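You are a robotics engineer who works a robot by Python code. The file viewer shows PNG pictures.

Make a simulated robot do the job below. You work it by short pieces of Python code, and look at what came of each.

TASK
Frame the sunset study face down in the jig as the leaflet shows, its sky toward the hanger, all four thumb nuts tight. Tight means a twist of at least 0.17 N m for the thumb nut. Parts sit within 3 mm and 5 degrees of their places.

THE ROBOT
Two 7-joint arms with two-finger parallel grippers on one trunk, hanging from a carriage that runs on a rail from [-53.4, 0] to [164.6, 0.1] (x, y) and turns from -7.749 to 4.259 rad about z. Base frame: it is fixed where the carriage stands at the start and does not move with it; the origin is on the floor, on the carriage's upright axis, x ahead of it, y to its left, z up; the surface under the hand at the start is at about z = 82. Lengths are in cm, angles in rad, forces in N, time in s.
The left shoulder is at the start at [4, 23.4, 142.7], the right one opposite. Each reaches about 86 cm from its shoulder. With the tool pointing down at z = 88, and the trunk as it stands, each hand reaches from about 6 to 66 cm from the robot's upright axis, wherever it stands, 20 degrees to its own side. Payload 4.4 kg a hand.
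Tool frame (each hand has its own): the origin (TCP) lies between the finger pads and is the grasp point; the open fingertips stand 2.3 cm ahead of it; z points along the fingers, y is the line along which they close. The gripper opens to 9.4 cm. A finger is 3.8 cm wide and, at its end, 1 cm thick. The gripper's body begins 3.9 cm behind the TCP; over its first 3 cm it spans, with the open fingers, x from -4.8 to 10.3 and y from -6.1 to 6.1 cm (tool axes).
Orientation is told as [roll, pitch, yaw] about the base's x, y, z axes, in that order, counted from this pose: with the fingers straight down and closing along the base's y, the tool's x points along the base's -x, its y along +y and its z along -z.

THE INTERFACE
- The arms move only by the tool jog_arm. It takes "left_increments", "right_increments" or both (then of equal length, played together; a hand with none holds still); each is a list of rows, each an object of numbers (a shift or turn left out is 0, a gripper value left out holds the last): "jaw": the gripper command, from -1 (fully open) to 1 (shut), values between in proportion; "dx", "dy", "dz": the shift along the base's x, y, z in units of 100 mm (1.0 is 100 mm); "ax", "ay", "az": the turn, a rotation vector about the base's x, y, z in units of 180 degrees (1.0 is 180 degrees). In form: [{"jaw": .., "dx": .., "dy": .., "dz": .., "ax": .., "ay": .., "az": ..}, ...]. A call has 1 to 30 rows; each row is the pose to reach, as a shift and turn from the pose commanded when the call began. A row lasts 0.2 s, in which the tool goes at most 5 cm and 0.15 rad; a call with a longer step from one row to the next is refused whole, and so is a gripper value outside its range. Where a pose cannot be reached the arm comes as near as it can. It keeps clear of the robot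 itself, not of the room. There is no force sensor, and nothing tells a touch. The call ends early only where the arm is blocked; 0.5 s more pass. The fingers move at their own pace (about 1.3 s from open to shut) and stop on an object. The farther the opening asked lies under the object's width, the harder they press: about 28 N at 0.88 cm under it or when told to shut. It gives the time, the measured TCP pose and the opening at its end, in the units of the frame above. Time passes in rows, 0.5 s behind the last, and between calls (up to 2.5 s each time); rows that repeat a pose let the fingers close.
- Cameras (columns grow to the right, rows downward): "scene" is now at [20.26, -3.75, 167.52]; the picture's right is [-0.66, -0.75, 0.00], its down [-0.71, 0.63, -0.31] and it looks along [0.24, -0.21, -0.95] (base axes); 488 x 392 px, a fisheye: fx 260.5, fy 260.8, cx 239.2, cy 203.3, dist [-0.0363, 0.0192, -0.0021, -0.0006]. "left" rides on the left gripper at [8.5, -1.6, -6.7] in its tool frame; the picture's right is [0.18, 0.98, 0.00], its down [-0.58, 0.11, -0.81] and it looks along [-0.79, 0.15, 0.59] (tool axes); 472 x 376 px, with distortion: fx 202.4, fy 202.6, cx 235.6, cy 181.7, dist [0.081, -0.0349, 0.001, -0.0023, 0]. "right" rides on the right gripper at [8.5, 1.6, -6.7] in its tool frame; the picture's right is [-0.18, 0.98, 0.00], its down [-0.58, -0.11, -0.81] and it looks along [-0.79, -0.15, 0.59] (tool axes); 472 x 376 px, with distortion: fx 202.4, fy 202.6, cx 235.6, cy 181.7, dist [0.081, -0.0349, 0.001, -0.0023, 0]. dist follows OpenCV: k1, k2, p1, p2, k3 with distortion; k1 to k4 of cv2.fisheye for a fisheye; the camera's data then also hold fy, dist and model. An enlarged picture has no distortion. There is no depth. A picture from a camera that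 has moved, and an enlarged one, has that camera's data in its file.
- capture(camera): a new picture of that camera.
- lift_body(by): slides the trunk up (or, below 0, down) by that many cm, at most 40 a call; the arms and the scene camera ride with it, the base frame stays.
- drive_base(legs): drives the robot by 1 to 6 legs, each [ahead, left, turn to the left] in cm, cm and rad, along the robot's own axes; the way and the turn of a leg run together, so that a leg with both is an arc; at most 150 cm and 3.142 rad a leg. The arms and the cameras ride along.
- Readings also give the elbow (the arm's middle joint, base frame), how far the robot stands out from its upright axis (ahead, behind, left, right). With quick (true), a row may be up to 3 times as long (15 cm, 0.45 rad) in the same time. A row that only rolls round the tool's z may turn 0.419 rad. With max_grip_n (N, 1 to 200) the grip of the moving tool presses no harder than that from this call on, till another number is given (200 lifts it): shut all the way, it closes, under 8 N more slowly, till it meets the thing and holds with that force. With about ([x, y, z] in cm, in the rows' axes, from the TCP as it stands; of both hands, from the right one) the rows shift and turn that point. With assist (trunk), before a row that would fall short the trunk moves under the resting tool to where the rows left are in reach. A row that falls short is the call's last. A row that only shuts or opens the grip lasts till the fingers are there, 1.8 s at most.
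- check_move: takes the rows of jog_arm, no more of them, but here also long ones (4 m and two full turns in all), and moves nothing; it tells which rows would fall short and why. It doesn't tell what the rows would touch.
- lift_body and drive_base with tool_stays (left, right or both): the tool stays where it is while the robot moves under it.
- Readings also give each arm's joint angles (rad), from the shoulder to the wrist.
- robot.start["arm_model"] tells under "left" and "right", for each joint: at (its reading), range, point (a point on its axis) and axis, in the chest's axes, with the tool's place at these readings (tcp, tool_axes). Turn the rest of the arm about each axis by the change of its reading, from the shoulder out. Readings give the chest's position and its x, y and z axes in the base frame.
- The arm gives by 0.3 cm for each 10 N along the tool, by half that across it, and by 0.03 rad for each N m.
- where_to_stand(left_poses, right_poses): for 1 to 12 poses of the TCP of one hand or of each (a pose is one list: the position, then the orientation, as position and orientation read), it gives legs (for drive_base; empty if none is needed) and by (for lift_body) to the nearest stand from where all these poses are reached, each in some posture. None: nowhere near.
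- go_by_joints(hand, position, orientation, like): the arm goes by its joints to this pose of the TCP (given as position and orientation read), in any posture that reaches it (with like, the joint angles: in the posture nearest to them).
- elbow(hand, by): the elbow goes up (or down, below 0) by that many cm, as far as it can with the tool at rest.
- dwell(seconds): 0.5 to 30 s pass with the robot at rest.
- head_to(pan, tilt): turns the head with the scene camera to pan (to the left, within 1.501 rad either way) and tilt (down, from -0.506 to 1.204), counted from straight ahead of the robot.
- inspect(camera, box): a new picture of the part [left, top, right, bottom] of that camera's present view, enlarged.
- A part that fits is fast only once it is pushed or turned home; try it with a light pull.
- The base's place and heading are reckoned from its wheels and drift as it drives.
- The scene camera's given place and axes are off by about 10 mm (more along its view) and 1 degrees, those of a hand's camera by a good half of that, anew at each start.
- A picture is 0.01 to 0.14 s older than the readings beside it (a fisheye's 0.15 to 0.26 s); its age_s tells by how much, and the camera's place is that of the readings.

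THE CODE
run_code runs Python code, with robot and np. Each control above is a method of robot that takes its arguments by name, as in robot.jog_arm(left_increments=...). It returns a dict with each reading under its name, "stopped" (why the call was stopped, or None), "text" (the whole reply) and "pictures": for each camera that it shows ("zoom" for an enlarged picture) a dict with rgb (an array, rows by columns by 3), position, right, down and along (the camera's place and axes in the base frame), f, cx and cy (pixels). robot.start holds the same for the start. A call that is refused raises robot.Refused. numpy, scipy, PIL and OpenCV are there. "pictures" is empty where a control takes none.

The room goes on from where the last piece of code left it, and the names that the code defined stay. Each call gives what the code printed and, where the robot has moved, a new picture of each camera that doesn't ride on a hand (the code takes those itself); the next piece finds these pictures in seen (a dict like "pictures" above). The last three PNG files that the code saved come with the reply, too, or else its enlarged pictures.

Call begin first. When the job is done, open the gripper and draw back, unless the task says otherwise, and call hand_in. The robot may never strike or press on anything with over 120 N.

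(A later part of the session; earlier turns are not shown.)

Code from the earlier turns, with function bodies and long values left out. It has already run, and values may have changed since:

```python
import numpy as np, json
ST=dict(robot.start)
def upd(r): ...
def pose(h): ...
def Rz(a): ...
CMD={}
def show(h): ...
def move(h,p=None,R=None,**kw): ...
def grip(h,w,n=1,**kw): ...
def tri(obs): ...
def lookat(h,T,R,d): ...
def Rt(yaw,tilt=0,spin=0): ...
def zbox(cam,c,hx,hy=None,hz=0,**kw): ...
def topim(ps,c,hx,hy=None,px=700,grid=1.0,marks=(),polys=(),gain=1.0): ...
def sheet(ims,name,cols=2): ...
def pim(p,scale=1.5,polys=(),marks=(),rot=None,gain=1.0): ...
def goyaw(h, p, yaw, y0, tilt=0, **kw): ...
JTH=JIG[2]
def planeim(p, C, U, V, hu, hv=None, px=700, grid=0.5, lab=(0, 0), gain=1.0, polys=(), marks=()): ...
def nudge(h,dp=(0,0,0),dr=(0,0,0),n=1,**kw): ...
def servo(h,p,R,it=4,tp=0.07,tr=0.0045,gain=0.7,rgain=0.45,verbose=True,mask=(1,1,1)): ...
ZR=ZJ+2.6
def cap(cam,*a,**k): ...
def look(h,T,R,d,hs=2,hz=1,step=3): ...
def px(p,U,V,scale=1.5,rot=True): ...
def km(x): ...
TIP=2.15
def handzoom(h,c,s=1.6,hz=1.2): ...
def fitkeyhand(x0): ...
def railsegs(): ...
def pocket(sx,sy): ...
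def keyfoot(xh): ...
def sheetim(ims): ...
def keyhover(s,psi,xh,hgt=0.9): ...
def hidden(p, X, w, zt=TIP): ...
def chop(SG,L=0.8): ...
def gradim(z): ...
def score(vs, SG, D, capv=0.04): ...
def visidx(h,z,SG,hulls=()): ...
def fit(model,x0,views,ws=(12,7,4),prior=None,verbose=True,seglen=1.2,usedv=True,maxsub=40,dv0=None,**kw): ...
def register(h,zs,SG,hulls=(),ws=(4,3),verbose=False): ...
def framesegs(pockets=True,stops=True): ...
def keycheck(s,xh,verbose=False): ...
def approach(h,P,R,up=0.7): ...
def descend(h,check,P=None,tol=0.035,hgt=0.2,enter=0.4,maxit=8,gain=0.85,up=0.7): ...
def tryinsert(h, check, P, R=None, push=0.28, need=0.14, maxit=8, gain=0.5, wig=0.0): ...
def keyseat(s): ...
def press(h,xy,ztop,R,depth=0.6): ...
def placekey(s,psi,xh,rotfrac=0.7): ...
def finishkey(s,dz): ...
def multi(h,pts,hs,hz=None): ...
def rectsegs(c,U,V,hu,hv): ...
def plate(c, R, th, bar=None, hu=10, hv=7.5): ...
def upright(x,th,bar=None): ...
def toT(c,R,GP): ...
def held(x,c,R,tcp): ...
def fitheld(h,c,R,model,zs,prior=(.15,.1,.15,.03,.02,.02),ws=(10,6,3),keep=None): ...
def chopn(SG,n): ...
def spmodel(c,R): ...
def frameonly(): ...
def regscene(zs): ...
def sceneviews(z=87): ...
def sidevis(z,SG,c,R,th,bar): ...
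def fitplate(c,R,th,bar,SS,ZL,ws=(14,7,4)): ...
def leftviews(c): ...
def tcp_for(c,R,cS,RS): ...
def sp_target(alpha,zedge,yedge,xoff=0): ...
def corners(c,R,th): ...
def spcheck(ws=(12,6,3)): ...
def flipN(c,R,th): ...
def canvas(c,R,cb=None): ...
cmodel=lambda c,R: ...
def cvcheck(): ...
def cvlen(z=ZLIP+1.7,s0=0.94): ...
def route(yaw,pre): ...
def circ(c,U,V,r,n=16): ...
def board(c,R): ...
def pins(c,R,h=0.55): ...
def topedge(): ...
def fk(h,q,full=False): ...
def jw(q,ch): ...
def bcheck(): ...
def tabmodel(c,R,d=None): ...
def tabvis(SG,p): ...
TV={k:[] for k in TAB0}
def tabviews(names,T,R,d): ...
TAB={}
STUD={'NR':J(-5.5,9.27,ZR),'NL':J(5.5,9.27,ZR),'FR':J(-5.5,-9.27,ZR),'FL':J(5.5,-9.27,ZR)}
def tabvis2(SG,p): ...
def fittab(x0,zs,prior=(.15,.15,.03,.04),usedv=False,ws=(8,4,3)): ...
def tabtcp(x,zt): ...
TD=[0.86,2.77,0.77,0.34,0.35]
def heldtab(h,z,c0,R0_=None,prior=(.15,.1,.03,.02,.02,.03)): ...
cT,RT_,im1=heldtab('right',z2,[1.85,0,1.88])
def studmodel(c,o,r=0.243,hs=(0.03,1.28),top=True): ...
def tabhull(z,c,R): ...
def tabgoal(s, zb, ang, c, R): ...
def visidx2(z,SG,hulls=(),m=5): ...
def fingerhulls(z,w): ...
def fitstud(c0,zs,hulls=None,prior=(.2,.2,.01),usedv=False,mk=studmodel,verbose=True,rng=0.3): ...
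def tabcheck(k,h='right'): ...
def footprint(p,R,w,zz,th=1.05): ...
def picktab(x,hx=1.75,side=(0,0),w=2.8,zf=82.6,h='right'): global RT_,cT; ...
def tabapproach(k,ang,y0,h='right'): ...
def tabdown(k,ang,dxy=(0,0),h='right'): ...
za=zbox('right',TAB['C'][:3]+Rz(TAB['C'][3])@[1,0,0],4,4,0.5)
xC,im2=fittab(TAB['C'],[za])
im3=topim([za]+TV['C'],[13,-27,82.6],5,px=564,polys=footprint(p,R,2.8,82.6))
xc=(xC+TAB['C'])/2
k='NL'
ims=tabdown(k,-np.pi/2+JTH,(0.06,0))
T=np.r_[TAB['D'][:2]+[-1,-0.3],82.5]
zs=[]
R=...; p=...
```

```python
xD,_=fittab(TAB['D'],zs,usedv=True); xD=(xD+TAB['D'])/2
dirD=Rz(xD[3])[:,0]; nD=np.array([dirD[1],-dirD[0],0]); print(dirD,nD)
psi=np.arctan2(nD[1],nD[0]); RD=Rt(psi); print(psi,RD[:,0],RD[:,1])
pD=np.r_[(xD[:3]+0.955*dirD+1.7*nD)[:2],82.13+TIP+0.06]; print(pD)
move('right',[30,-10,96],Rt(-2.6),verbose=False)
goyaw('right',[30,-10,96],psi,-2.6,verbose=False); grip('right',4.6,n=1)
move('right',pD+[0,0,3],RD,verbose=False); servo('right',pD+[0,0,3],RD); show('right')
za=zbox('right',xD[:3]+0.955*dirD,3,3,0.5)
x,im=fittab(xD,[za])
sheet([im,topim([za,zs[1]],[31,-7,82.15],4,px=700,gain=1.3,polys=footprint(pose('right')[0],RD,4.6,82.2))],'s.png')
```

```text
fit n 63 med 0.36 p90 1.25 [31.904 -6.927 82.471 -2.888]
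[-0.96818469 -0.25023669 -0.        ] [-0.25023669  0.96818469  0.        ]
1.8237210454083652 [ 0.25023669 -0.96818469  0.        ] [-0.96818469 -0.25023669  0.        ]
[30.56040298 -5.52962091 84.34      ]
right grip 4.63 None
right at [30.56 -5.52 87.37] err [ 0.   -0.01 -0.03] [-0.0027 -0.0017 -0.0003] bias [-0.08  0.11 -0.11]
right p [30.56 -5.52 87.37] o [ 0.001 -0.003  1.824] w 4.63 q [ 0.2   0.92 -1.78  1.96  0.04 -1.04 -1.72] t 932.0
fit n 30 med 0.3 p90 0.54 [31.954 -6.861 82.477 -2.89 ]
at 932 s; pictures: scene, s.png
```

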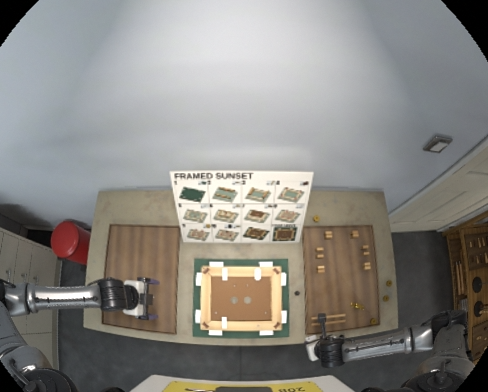

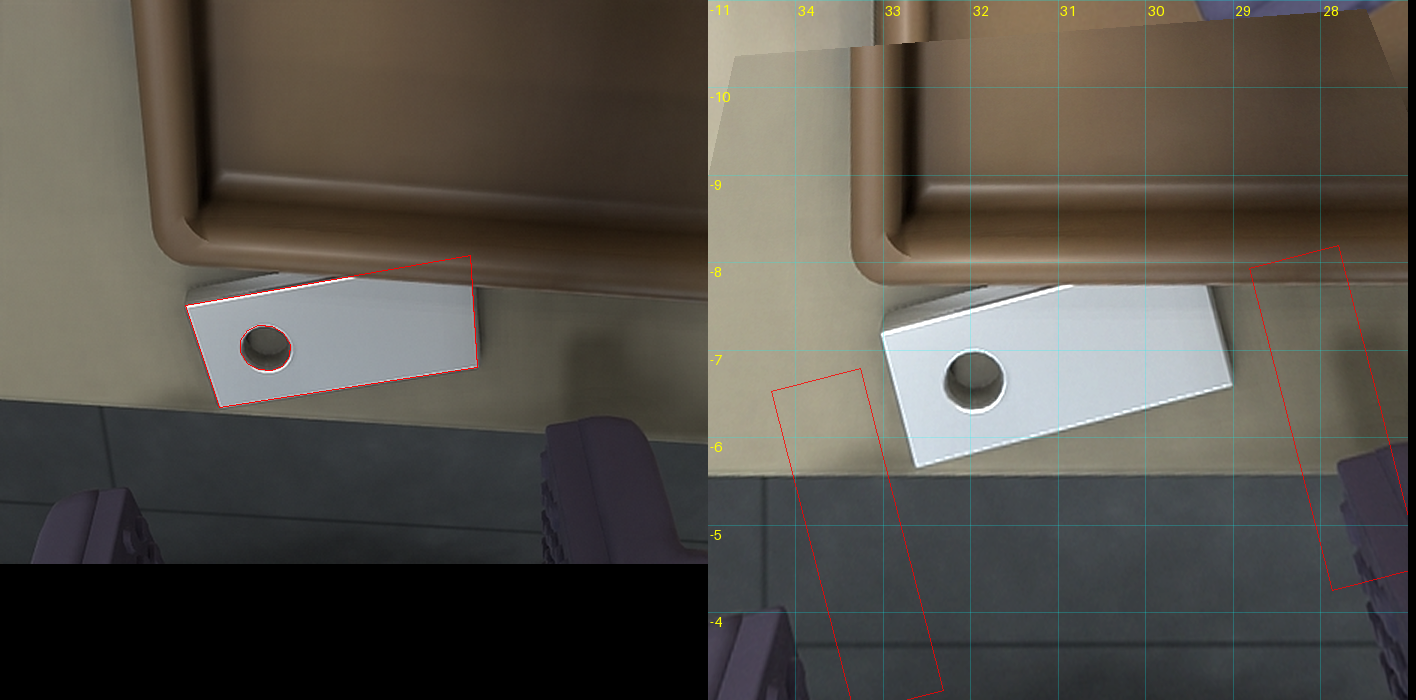

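```python
h='right'
nudge(h,[0,0,-1.4],n=3); servo(h,pD+[0,0,1.55],RD,it=2); nudge(h,[0,0,-1.2],n=4); show(h)
nudge(h,[0,0,pD[2]-pose(h)[0][2]],n=2); show(h)
z0=handzoom(h,[1.7,0,TIP],2.6,0.4)
grip(h,0,n=1,max_grip_n=20); upd(robot.dwell(seconds=0.5)); show(h); GP=pose(h)
z1=handzoom(h,[1.7,0,TIP],2.6,0.4)
nudge(h,[0,0.1,1.5],n=4)
z2=handzoom(h,[1.7,0,TIP],2.6,0.4); show(h)
sheet([pim(z,1.5,gain=1.3) for z in (z0,z1,z2)],'s.png')
```

```text
right at [30.63 -5.55 85.84] err [-0.07  0.02  0.05] [-0.0012  0.0007 -0.0003] bias [-0.15  0.14  0.02]
right p [30.47 -5.7  84.55] o [ 0.001 -0.001  1.824] w 4.63 q [ 0.19  0.87 -1.78  1.86  0.04 -0.98 -1.71] t 934.1
right p [30.44 -5.5  84.45] o [-0.001 -0.001  1.824] w 4.63 q [ 0.19  0.87 -1.78  1.85  0.04 -0.97 -1.71] t 934.9
right grip 3.63 None
right p [30.44 -5.5  84.44] o [-0.001 -0.001  1.824] w 3.63 q [ 0.19  0.87 -1.78  1.85  0.04 -0.97 -1.71] t 937.1
right p [30.39 -5.33 86.13] o [-0.001 -0.001  1.824] w 3.63 q [ 0.19  0.9  -1.78  1.92  0.03 -1.01 -1.71] t 938.4
at 938 s; pictures: scene, s.png
```

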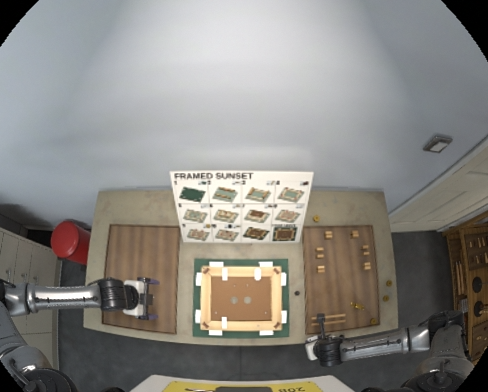

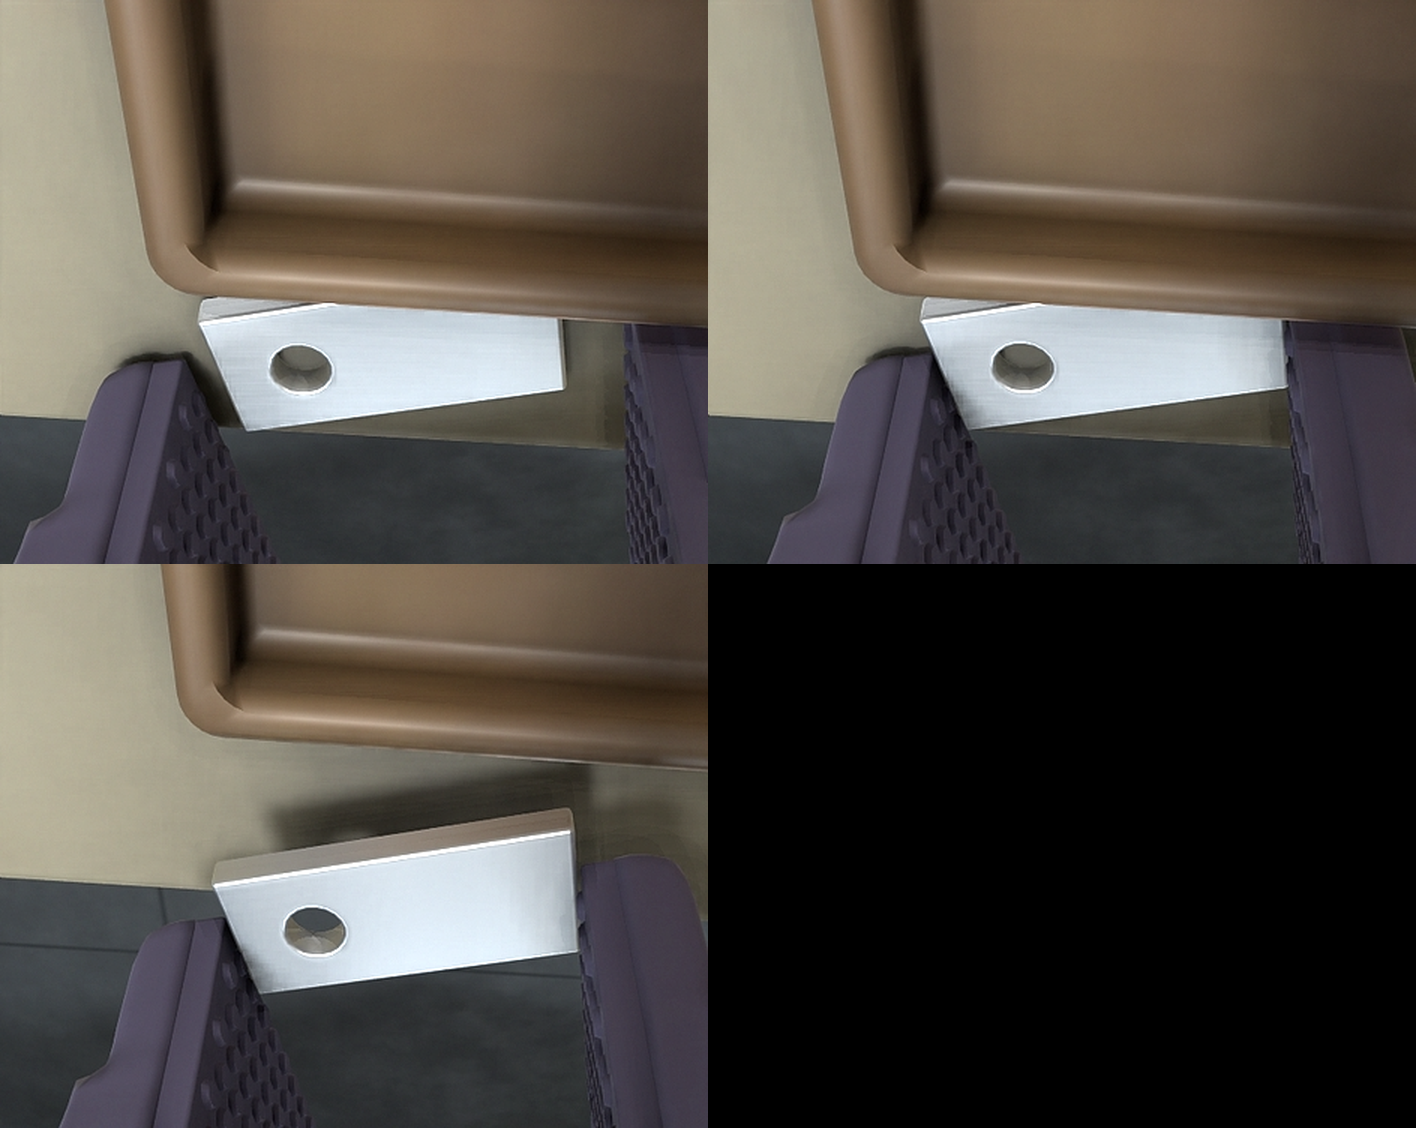

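```python
cD,RDt=toT(xD[:3],Rz(xD[3]),GP); print(cD)
nudge(h,[0,-1,3],n=4); move(h,[24,-21,90],verbose=False); goyaw(h,[24,-21,88],-1.57,psi,verbose=False)
pz=82.6+0.35+cD[2]
move(h,[24,-21,pz+0.5],step=0.8,verbose=False); nudge(h,[0,0,pz-pose(h)[0][2]],n=3); show(h); G2=pose(h)
grip(h,4.8,n=1); nudge(h,[0,0,4],n=4)
c,R=held(np.zeros(6),cD,RDt,G2); x0=np.r_[c[:2],82.95,np.arctan2(R[1,0],R[0,0])]; print(x0)
p,R=tabtcp(x0,82.6+TIP+4.5); goyaw(h,p,x0[3],-1.57,verbose=False); servo(h,p,R)
za=zbox('right',x0[:3]+Rz(x0[3])@[1,0,0],3,3,0.5)
xd,im2=fittab(x0,[za],ws=(16,8,3),prior=(.3,.3,.02,.05)); im2.save('s.png')
```

```text
[ 1.76107523 -1.06169907  1.97087445]
right p [ 24.   -21.17  84.93] o [-0.002 -0.002 -1.569] w 3.63 q [-0.14  0.83 -0.84  1.73  0.46 -1.01  0.81] t 950.4
right grip 4.73 None
[ 22.93120664 -19.41478285  82.95         0.00151537]
right at [ 24.66 -19.38  89.05] err [ 0.02 -0.03  0.2 ] [ 0.005   0.004  -0.0035] bias [0.09 0.04 0.18]
fit n 32 med 0.89 p90 1.45 [ 23.102 -19.404  82.964   0.008]
at 957 s; pictures: scene, s.png
```

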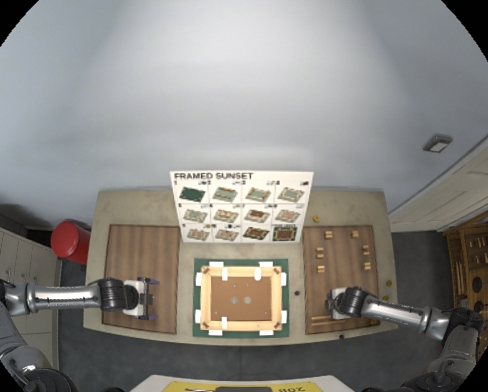

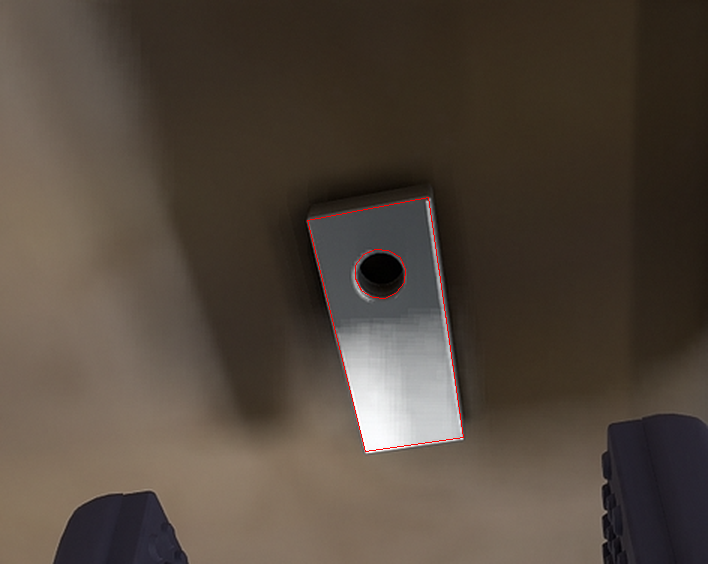

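```python
xd=(xd+x0)/2
ims=picktab(xd,hx=1.8); sheet(ims,'s0.png')
assert 1.4<ST['right_grip_width']<1.6 and abs(cT[1])<0.1
k='NR'; e=tabapproach(k,-np.pi/2+JTH,xd[3])
```

```text
right grip 2.82 None
right at [ 24.8  -19.31  85.35] err [ 0.02 -0.09 -0.19] [ 0.002  -0.003   0.0016] bias [-0.05 -0.08 -0.13]
right p [ 24.85 -19.48  84.87] o [-0.004  0.001  0.003] w 2.82 q [ 0.12  0.93 -1.3   1.75  0.43 -0.91 -0.45] t 965.0
right grip 1.5 None
right p [ 24.84 -19.48  84.86] o [0.    0.    0.004] w 1.5 q [ 0.12  0.93 -1.3   1.75  0.44 -0.91 -0.46] t 966.9
fit n 26 med 0.27 p90 1.01 [-0.112 -0.026 -0.022  0.013 -0.007  0.004]
[ 1.711 -0.026  1.888] [ 0.013 -0.007  0.004] 1.5
fit n 9 med 0.24 p90 1.72 [ 50.196 -13.129  86.53 ]
[ 0.06 -0.04 -0.  ]
e [-0.219 -0.098 -0.352] stud [-0.13 -0.16 -0.  ] ang -1.572
e [-0.068 -0.062 -0.15 ] stud [-0.04 -0.11 -0.  ] ang -1.572
e [-0.08  -0.007 -0.324] stud [-0.09 -0.04 -0.  ] ang -1.573
e [-0.089 -0.011 -0.324] stud [-0.09 -0.05 -0.  ] ang -1.573
e [ 0.027  0.022 -0.294] stud [-0.1  -0.13  0.  ] ang -1.573
e [ 0.005 -0.123  0.044] stud [-0.12 -0.08  0.  ] ang -1.57
right p [ 50.07 -14.78  90.  ] o [-0.007  0.    -1.567] w 1.5 q [-0.18  0.34 -1.02  1.88  0.01 -1.5   1.05] t 979.8
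at 980 s; pictures: scene, s0.png, s.png
```

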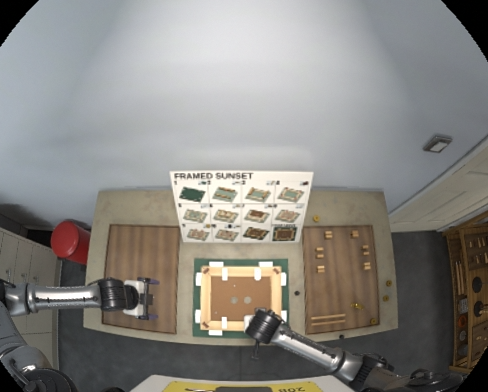

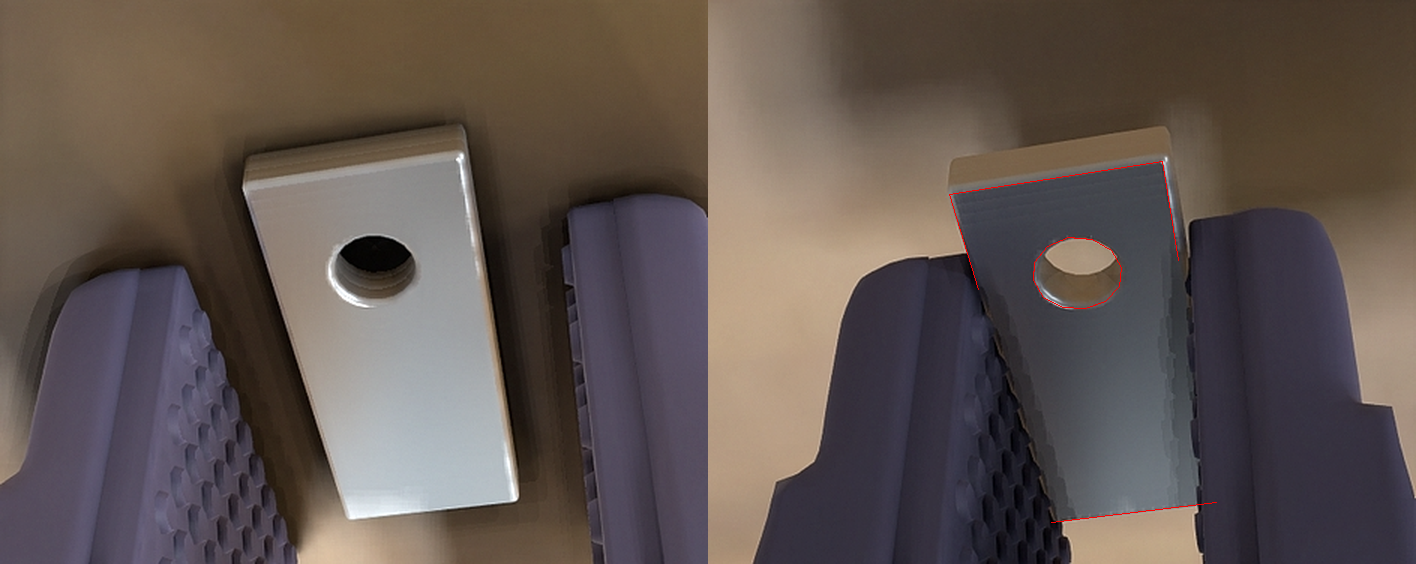

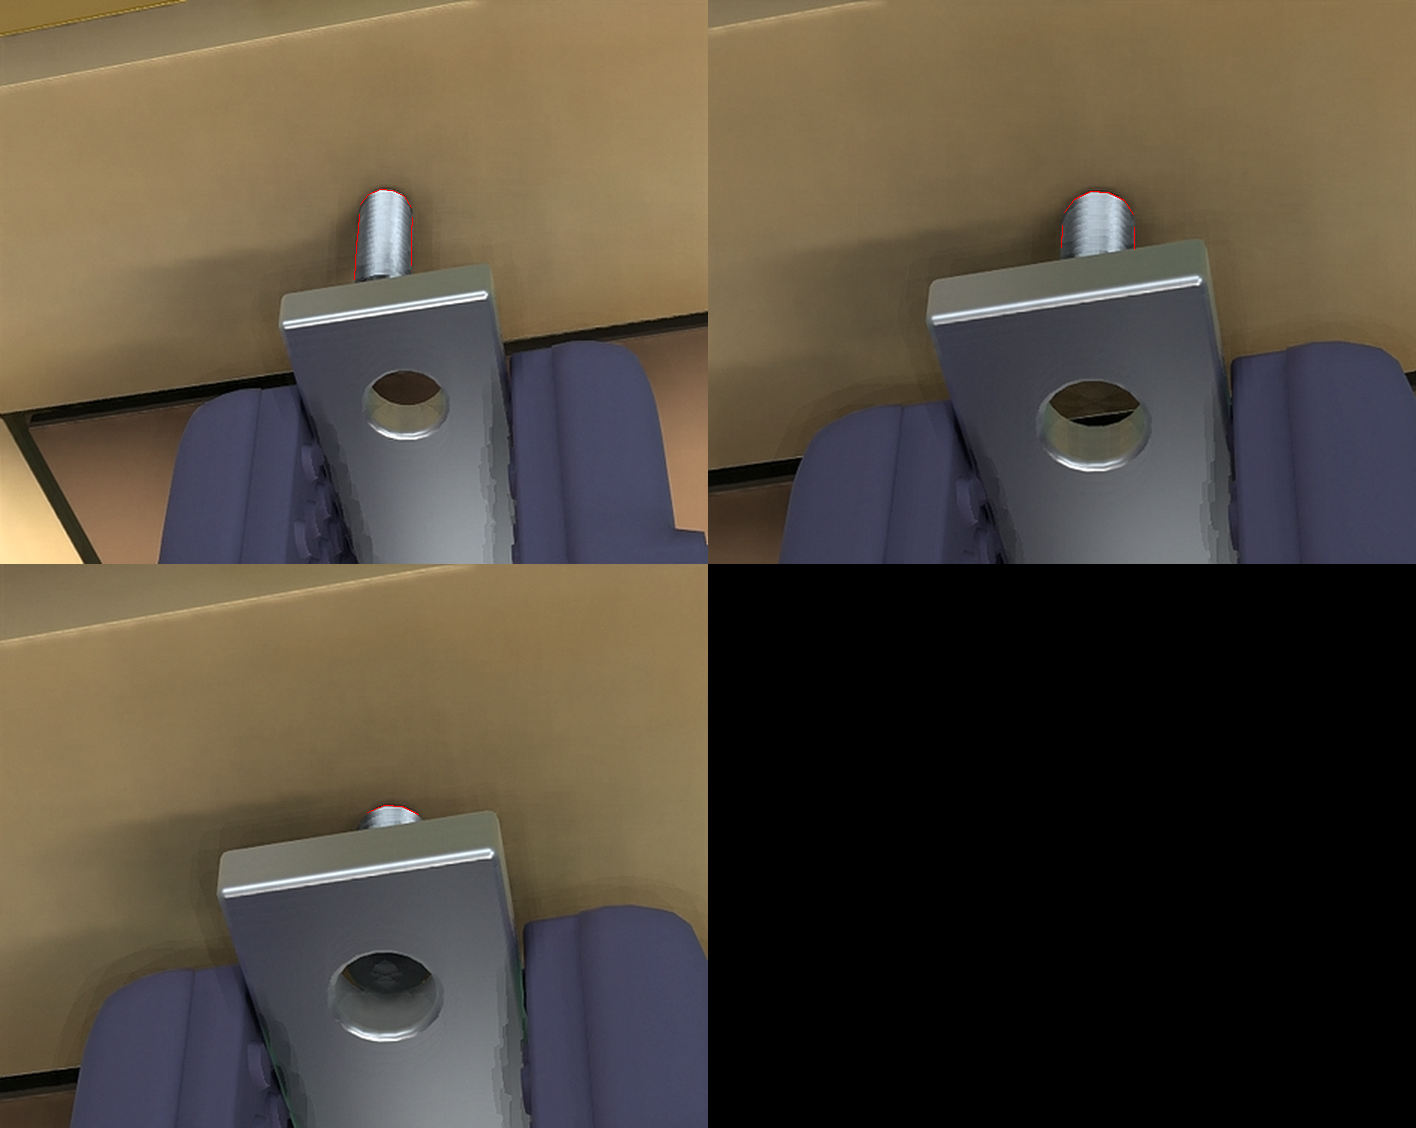

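```python
nudge(h,[0,-0.1,0.0],n=1); nudge(h,[0,0,-0.22],n=2); show(h); z1=handzoom('right',cT+[0.4,0,0.8],1.0,0.9); pim(z1,1.5,gain=1.3).save('s.png')
```

```text
right p [ 49.95 -14.85  89.5 ] o [-0.009 -0.005 -1.568] w 1.5 q [-0.18  0.34 -1.02  1.86  0.01 -1.48  1.05] t 980.9
at 981 s; pictures: scene, s.png
```

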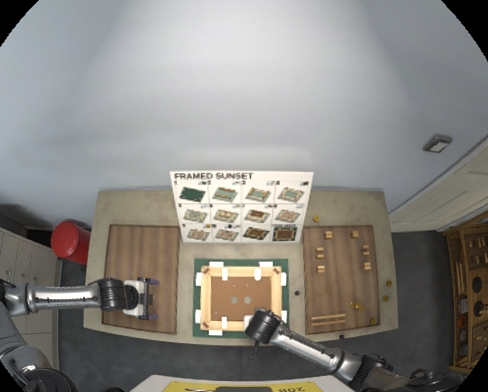

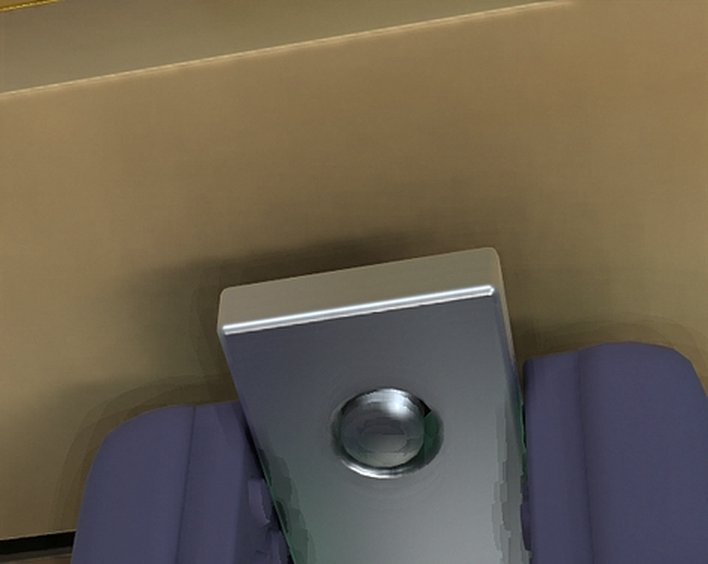

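```python
ims=tabdown(k,-np.pi/2+JTH,(0.0,0))
move('right',np.r_[CMD['right'][0][:2],97],verbose=False)
NUT0={'a':[0.1,-18.6,83.1],'b':[-1.8,-24.4,83.1],'c':[6.3,-10.4,83.5],'d':[29,-50,83.1]}
NV={k:[] for k in NUT0}
move('right',[10,-18,97],Rt(-1.2),verbose=False)
for k,yaw,tilt in (('c',-1.2,0.1),('a',-1.2,0.1),('b',-1.2,0.1),('b',0.6,0.2),('a',0.6,0.2),('c',0.6,0.2)):
    R=Rt(yaw,tilt); NV[k].append(look('right',NUT0[k],R,16,hs=2.2,hz=0.7))
show('right')
sheet(ims,'s0.png'); sheet([pim(z,1.1,gain=1.2,marks=[NUT0[k]]) for k in 'abc' for z in NV[k]],'s.png',2)
```

```text
right p [ 49.9  -14.77  88.75] o [-0.009 -0.004 -1.568] w 1.5 q [-0.18  0.33 -1.02  1.83  0.01 -1.46  1.05] t 983.2
88.77
right grip 2.84 None
fit n 29 med 1.02 p90 1.59 [ 50.128 -13.219  86.881  -1.563]
angle err deg 0.3
right p [  6.37 -10.61  91.27] o [ 0.003 -0.196  0.6  ] w 2.84 q [-0.21  1.37 -1.08  1.73  1.13 -0.44 -1.73] t 1002.9
at 1003 s; pictures: scene, s0.png, s.png
```

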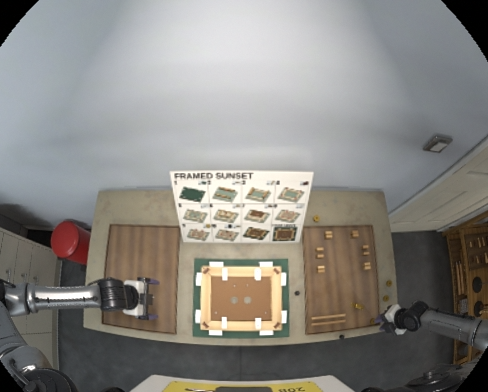

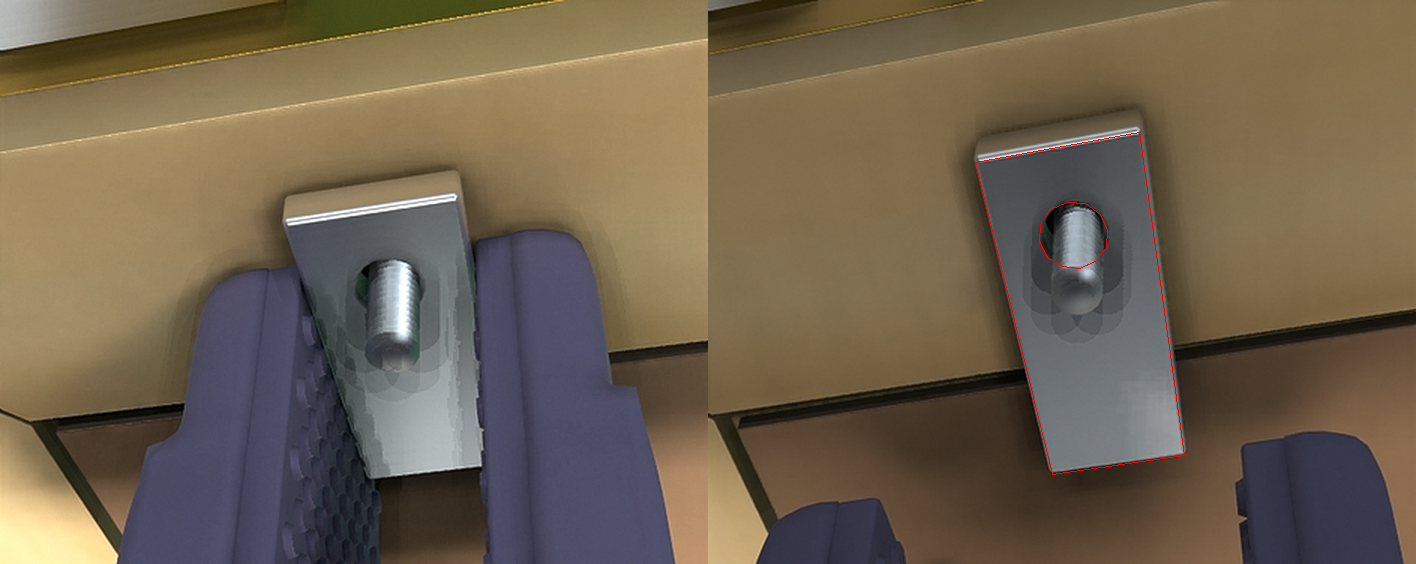

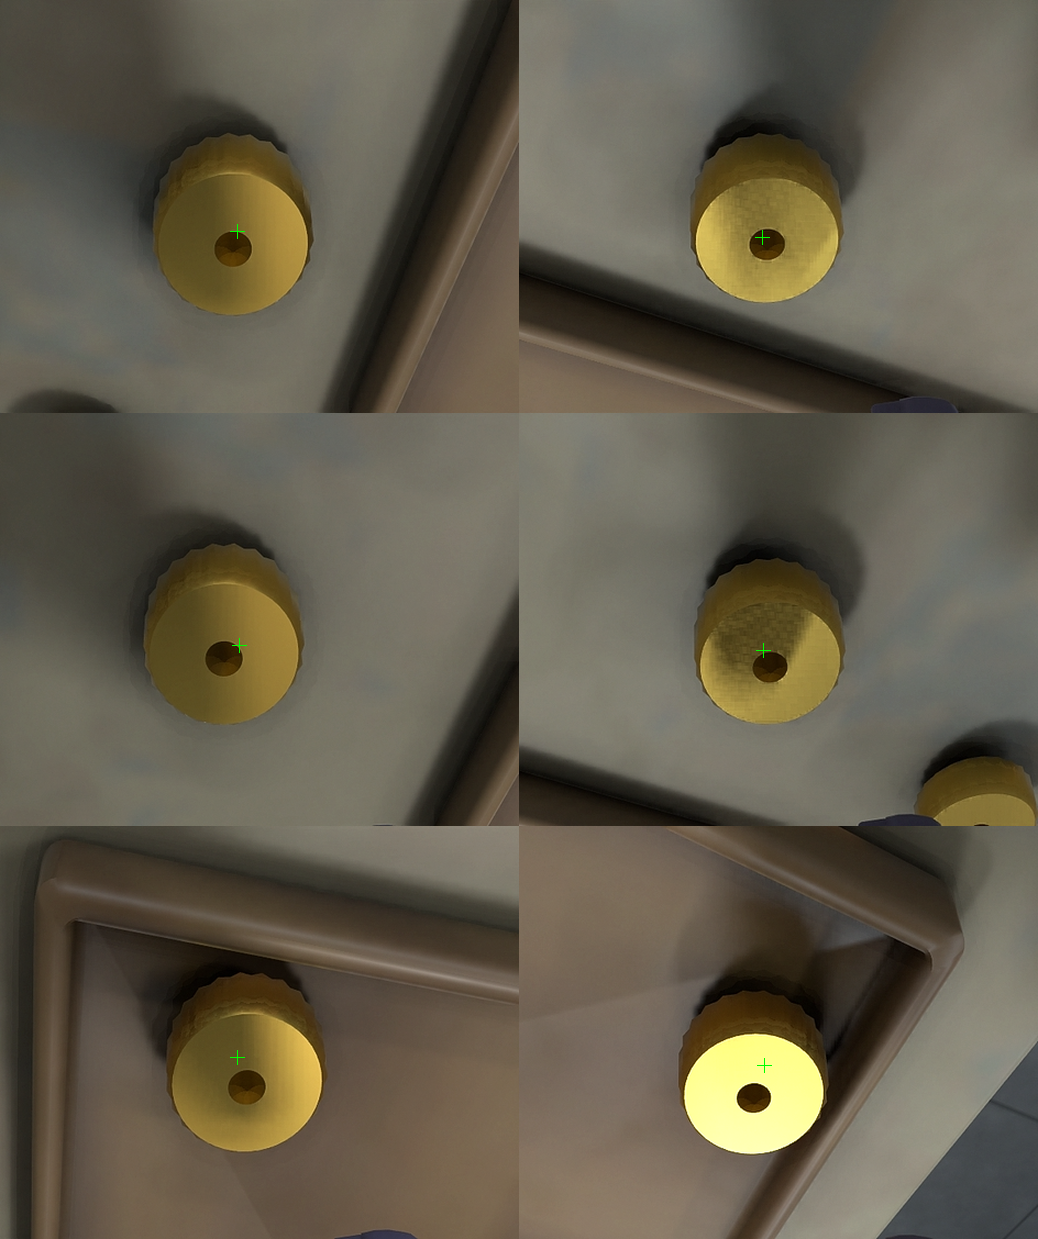

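```python
Zv=np.array([0,0,1.])
def nuttop(c,R=np.eye(3),r=1.15,rh=0.29): return np.concatenate([circ(np.array(c),R[:,0],R[:,1],r,24),circ(np.array(c),R[:,0],R[:,1],rh,12)])
pts={'a':[(233,248),(767-519,244)],'b':[(224,658-413),(769-519,667-413)],'c':[(246,1087-826),(753-519,1098-826)]}
NUT={}; ims=[]
for k in 'abc':
    X,er=tri([px(z,*q,scale=1.1,rot=False) for z,q in zip(NV[k],pts[k])]); print(k,X.round(2),er)
    m=lambda x:nuttop(x[:3],r=x[3],rh=x[4])
    x=fit(m,np.r_[X,1.15,0.29],NV[k],ws=(8,4,3),prior=[.2,.2,.2,.1,.05],seglen=0.3); NUT[k]=x[:3]
    ims+=[pim(z,0.8,gain=1.2,polys=m(x)) for z in NV[k]]
b=cap('right')
zs=[zbox('right',NUT[k]-[0,0,0.6],1.5,1.5,0.8,base=b) for k in 'ab']
sheet(ims,'s0.png',3); sheet([pim(b,1.5)]+[pim(z,1.5,gain=1.3) for z in zs],'s.png')
```

```text
a [ -0.01 -18.63  83.45] [0.045, 0.045]
fit n 69 med 0.1 p90 0.47 [ -0.014 -18.63   83.476   1.169   0.298]
b [ -2.01 -24.36  83.63] [0.07, 0.07]
fit n 64 med 0.14 p90 0.35 [ -2.009 -24.345  83.654   1.15    0.293]
c [  6.48 -10.51  84.09] [0.044, 0.044]
fit n 71 med 0.07 p90 0.15 [  6.478 -10.517  84.101   1.161   0.295]
at 1003 s; pictures: s0.png, s.png
```

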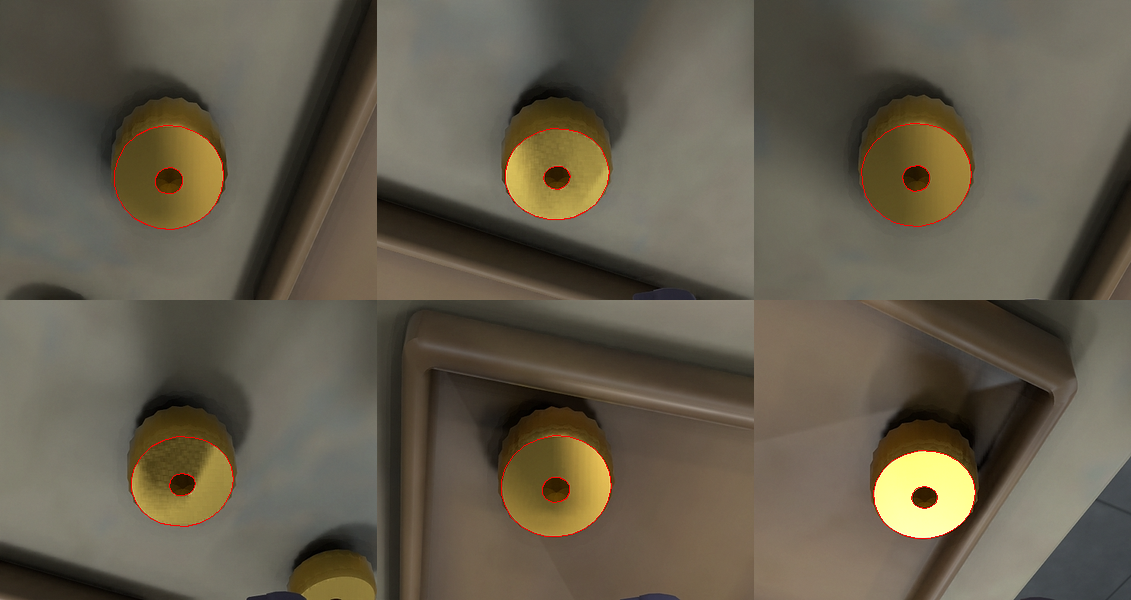

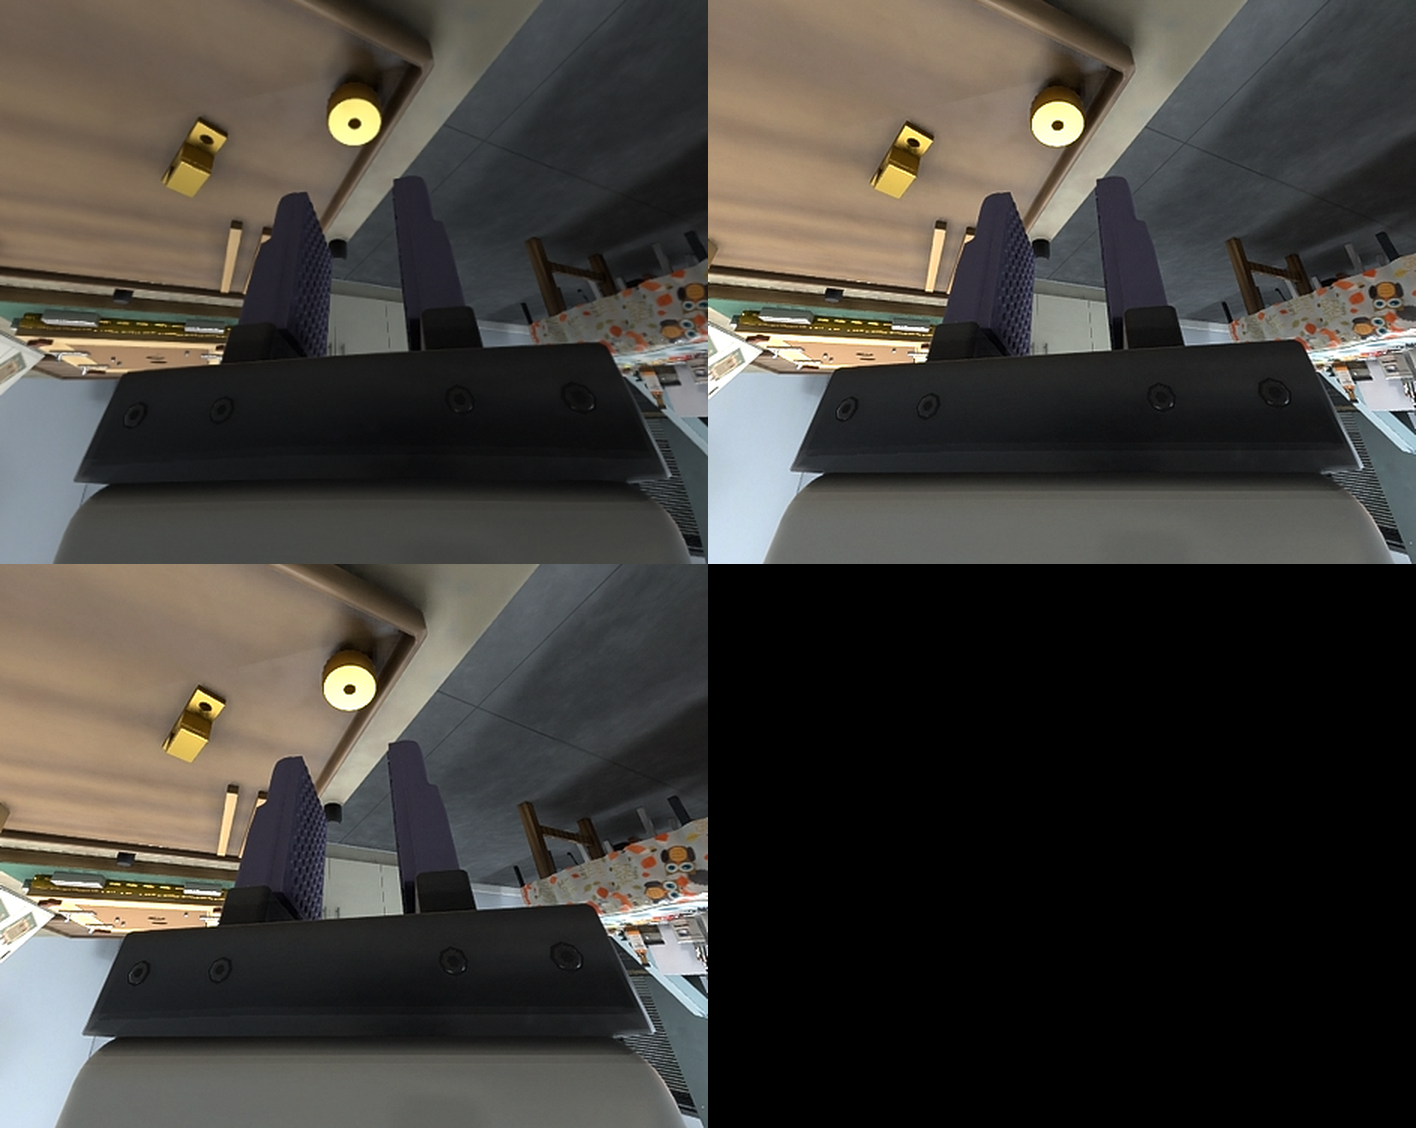

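```python
NR_=1.16; NH=1.45
def fitnut(c0,z,w,prior=(.2,.2,.01),R=np.eye(3),verbose=True):
    m=lambda x:nuttop(x,R,NR_,0.295); SG=m(np.array(c0)); H_=fingerhulls(z,w)
    vs=[(z,visidx2(z,SG,H_))]
    g=np.arange(-0.4,0.401,0.025); D_=np.array([[a,b,0] for a in g for b in g]); sc=score(vs,SG,D_); c1=np.array(c0)+D_[np.argmax(sc)]
    vs=[(z,visidx2(z,m(c1),H_))]
    x=fit(m,c1,vs,ws=(5,3),prior=prior,usedv=False,seglen=0.3,verbose=verbose,thr=1.5)
    return x,pim(z,1.5,gain=1.2,polys=m(x)[vs[0][1]])
def picknut(c,yaw,w=3.8,gz=1.05,h='right',hover=3.0,off=(0,0)):
    # gz: fingertips this far below the nut's top
    global cN
    R=Rt(yaw); p=np.r_[c[:2]+np.array(off),c[2]-gz+TIP]
    grip(h,w,n=1)
    move(h,p+[0,0,hover],R,verbose=False); servo(h,p+[0,0,hover],R,verbose=False)
    z=zbox(h,c,1.6,1.6,0.8); x,im0=fitnut(c,z,w); print('seen',(x-c).round(2))
    p[:2]=(x[:2]+c[:2])/2+off
    nudge(h,[0,0,-hover+1.3],n=3); servo(h,p+[0,0,1.3],R,it=2,verbose=False); nudge(h,[0,0,p[2]-pose(h)[0][2]],n=3)
    for i in range(4):
        z=handzoom(h,[0,0,TIP-gz],1.5,0.6); x,im1=fitnut(c,z,w,verbose=False); o,Q=z['tcp']; ct=Q.T@(x-o)-Q.T@np.r_[-np.array(off),0]; print('in hand',ct.round(2))
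        if abs(ct[0])<0.05 and abs(ct[1])<0.25: break
        nudge(h,Q@[ct[0]*0.7,ct[1]*0.7,0])
    grip(h,0,n=1,max_grip_n=20); upd(robot.dwell(seconds=0.5)); show(h)
    z=handzoom(h,[0,0,TIP-gz],1.5,0.6); x,im2=fitnut(x,z,2.4); o,Q=z['tcp']; cN=Q.T@(x-o); print('held',cN.round(3))
    nudge(h,[0,0,4],n=5)
    z=handzoom(h,[0,0,TIP-gz],1.5,0.6); o,Q=z['tcp']; x,im3=fitnut(o+Q@cN,z,2.4); print('lifted',(Q.T@(x-o)).round(3),ST[h+'_grip_width'])
    return [im0,im1,im2,im3]
NUT['a'][2]=83.58; NUT['b'][2]=83.58; NUT['c'][2]=84.05
move('right',[-2,-24.3,93],Rt(0.6),verbose=False)
ims=picknut(NUT['b'],0.6); sheet(ims,'s.png')
```

```text
right grip 3.81 None
fit n 36 med 0.7 p90 1.18 [ -2.086 -24.484  83.57 ]
seen [-0.08 -0.14 -0.01]
in hand [-0.04  0.12  1.19]
right grip 2.38 None
right p [ -1.81 -24.46  84.64] o [-0.003 -0.003  0.6  ] w 2.38 q [ 0.06  1.09 -0.99  1.19  1.28 -0.6  -2.13] t 1014.5
fit n 24 med 0.39 p90 0.53 [ -1.875 -24.46   83.605]
held [-0.042  0.006  1.183]
fit n 25 med 0.28 p90 0.5 [ -1.689 -24.328  87.488]
lifted [-0.035  0.008  1.177] 2.38
at 1016 s; pictures: scene, s.png
```

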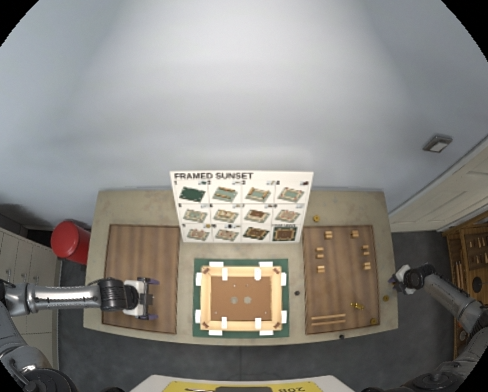

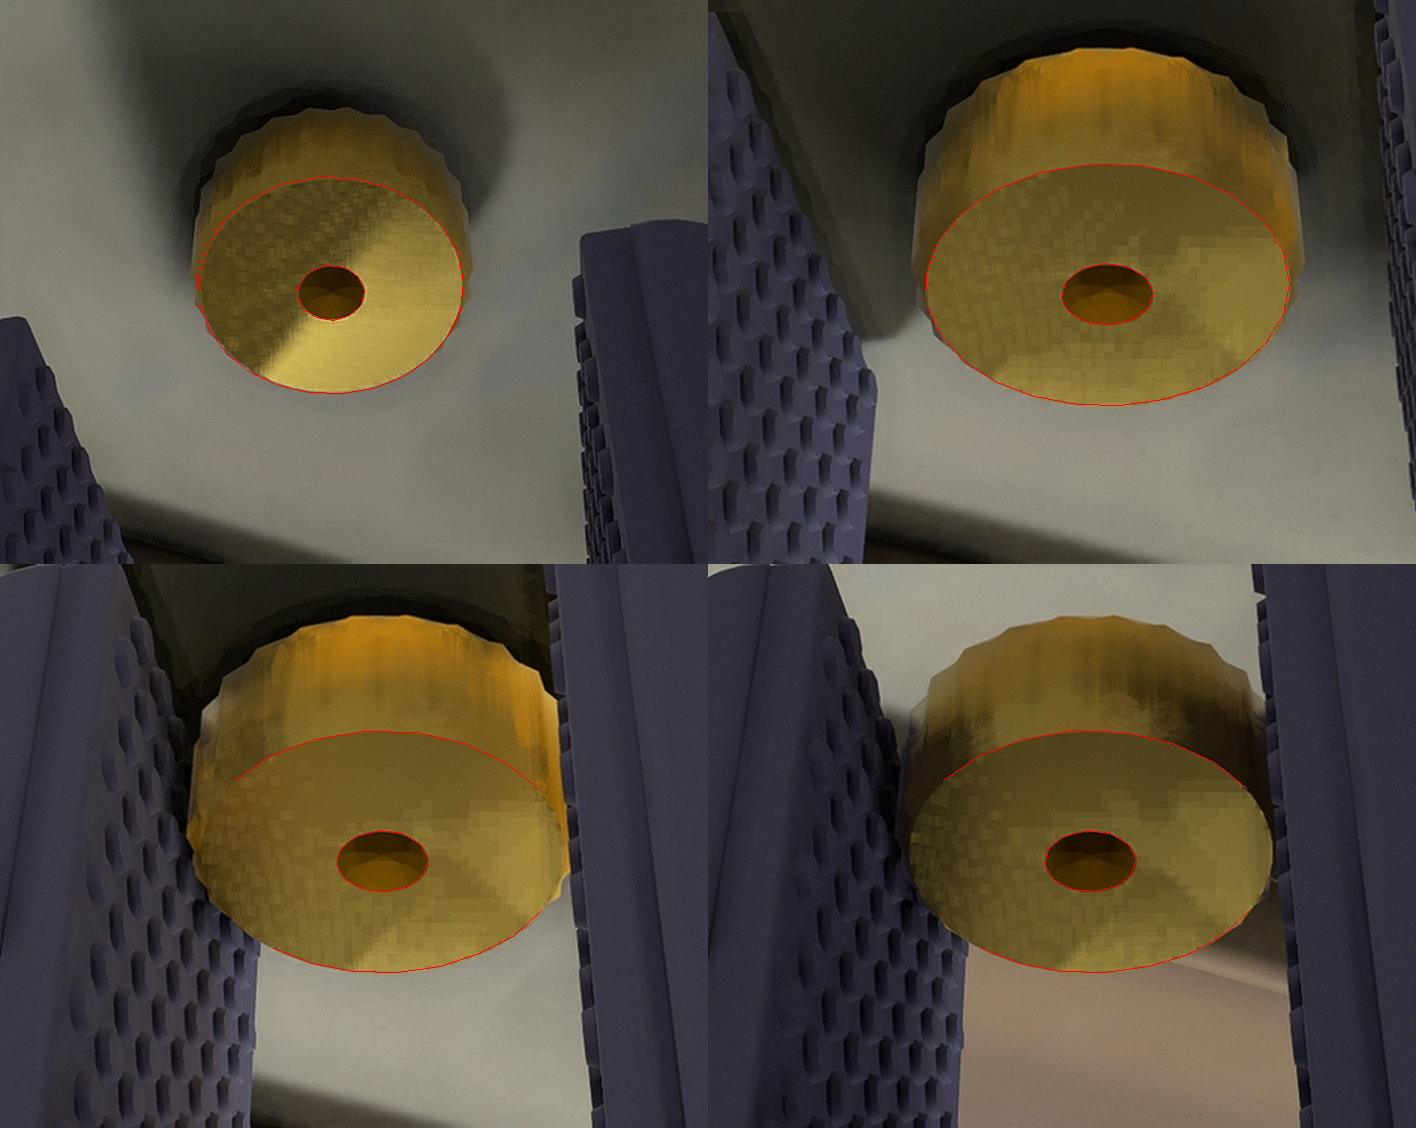

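```python
h='right'
move(h,[0,-24,97],verbose=False); move(h,[60,-21,96],Rt(0,0),verbose=False); upd(robot.dwell(seconds=0.5))
o,Q=pose(h); z1=zbox('left',o+Q@(cN+[0,0,0.7]),1.5,1.5,1.2)
move(h,[64,-21,96],Rt(0,0.8),verbose=False); upd(robot.dwell(seconds=0.5)); show(h)
o2,Q2=pose(h); z2=zbox('left',o2+Q2@(cN+[0,0,0.7]),1.5,1.5,1.2)
move(h,[60,-21,96],Rt(0,0),verbose=False)
sheet([pim(z1,1.5,rot=True,gain=1.4),pim(z2,1.5,rot=True,gain=1.4),planeim(z1,o+Q@cN-[0,0,0.7],[0,1,0],[0,0,1],1.6,1.2,px=700,grid=0.2,lab=(0,-0.7),gain=1.4)],'s.png')
```

```text
right p [ 64.1  -20.99  96.08] o [ 0.004 -0.798 -0.001] w 2.38 q [-0.01  0.29 -1.05  1.81  0.6  -0.88 -0.68] t 1025.0
at 1027 s; pictures: scene, s.png
```

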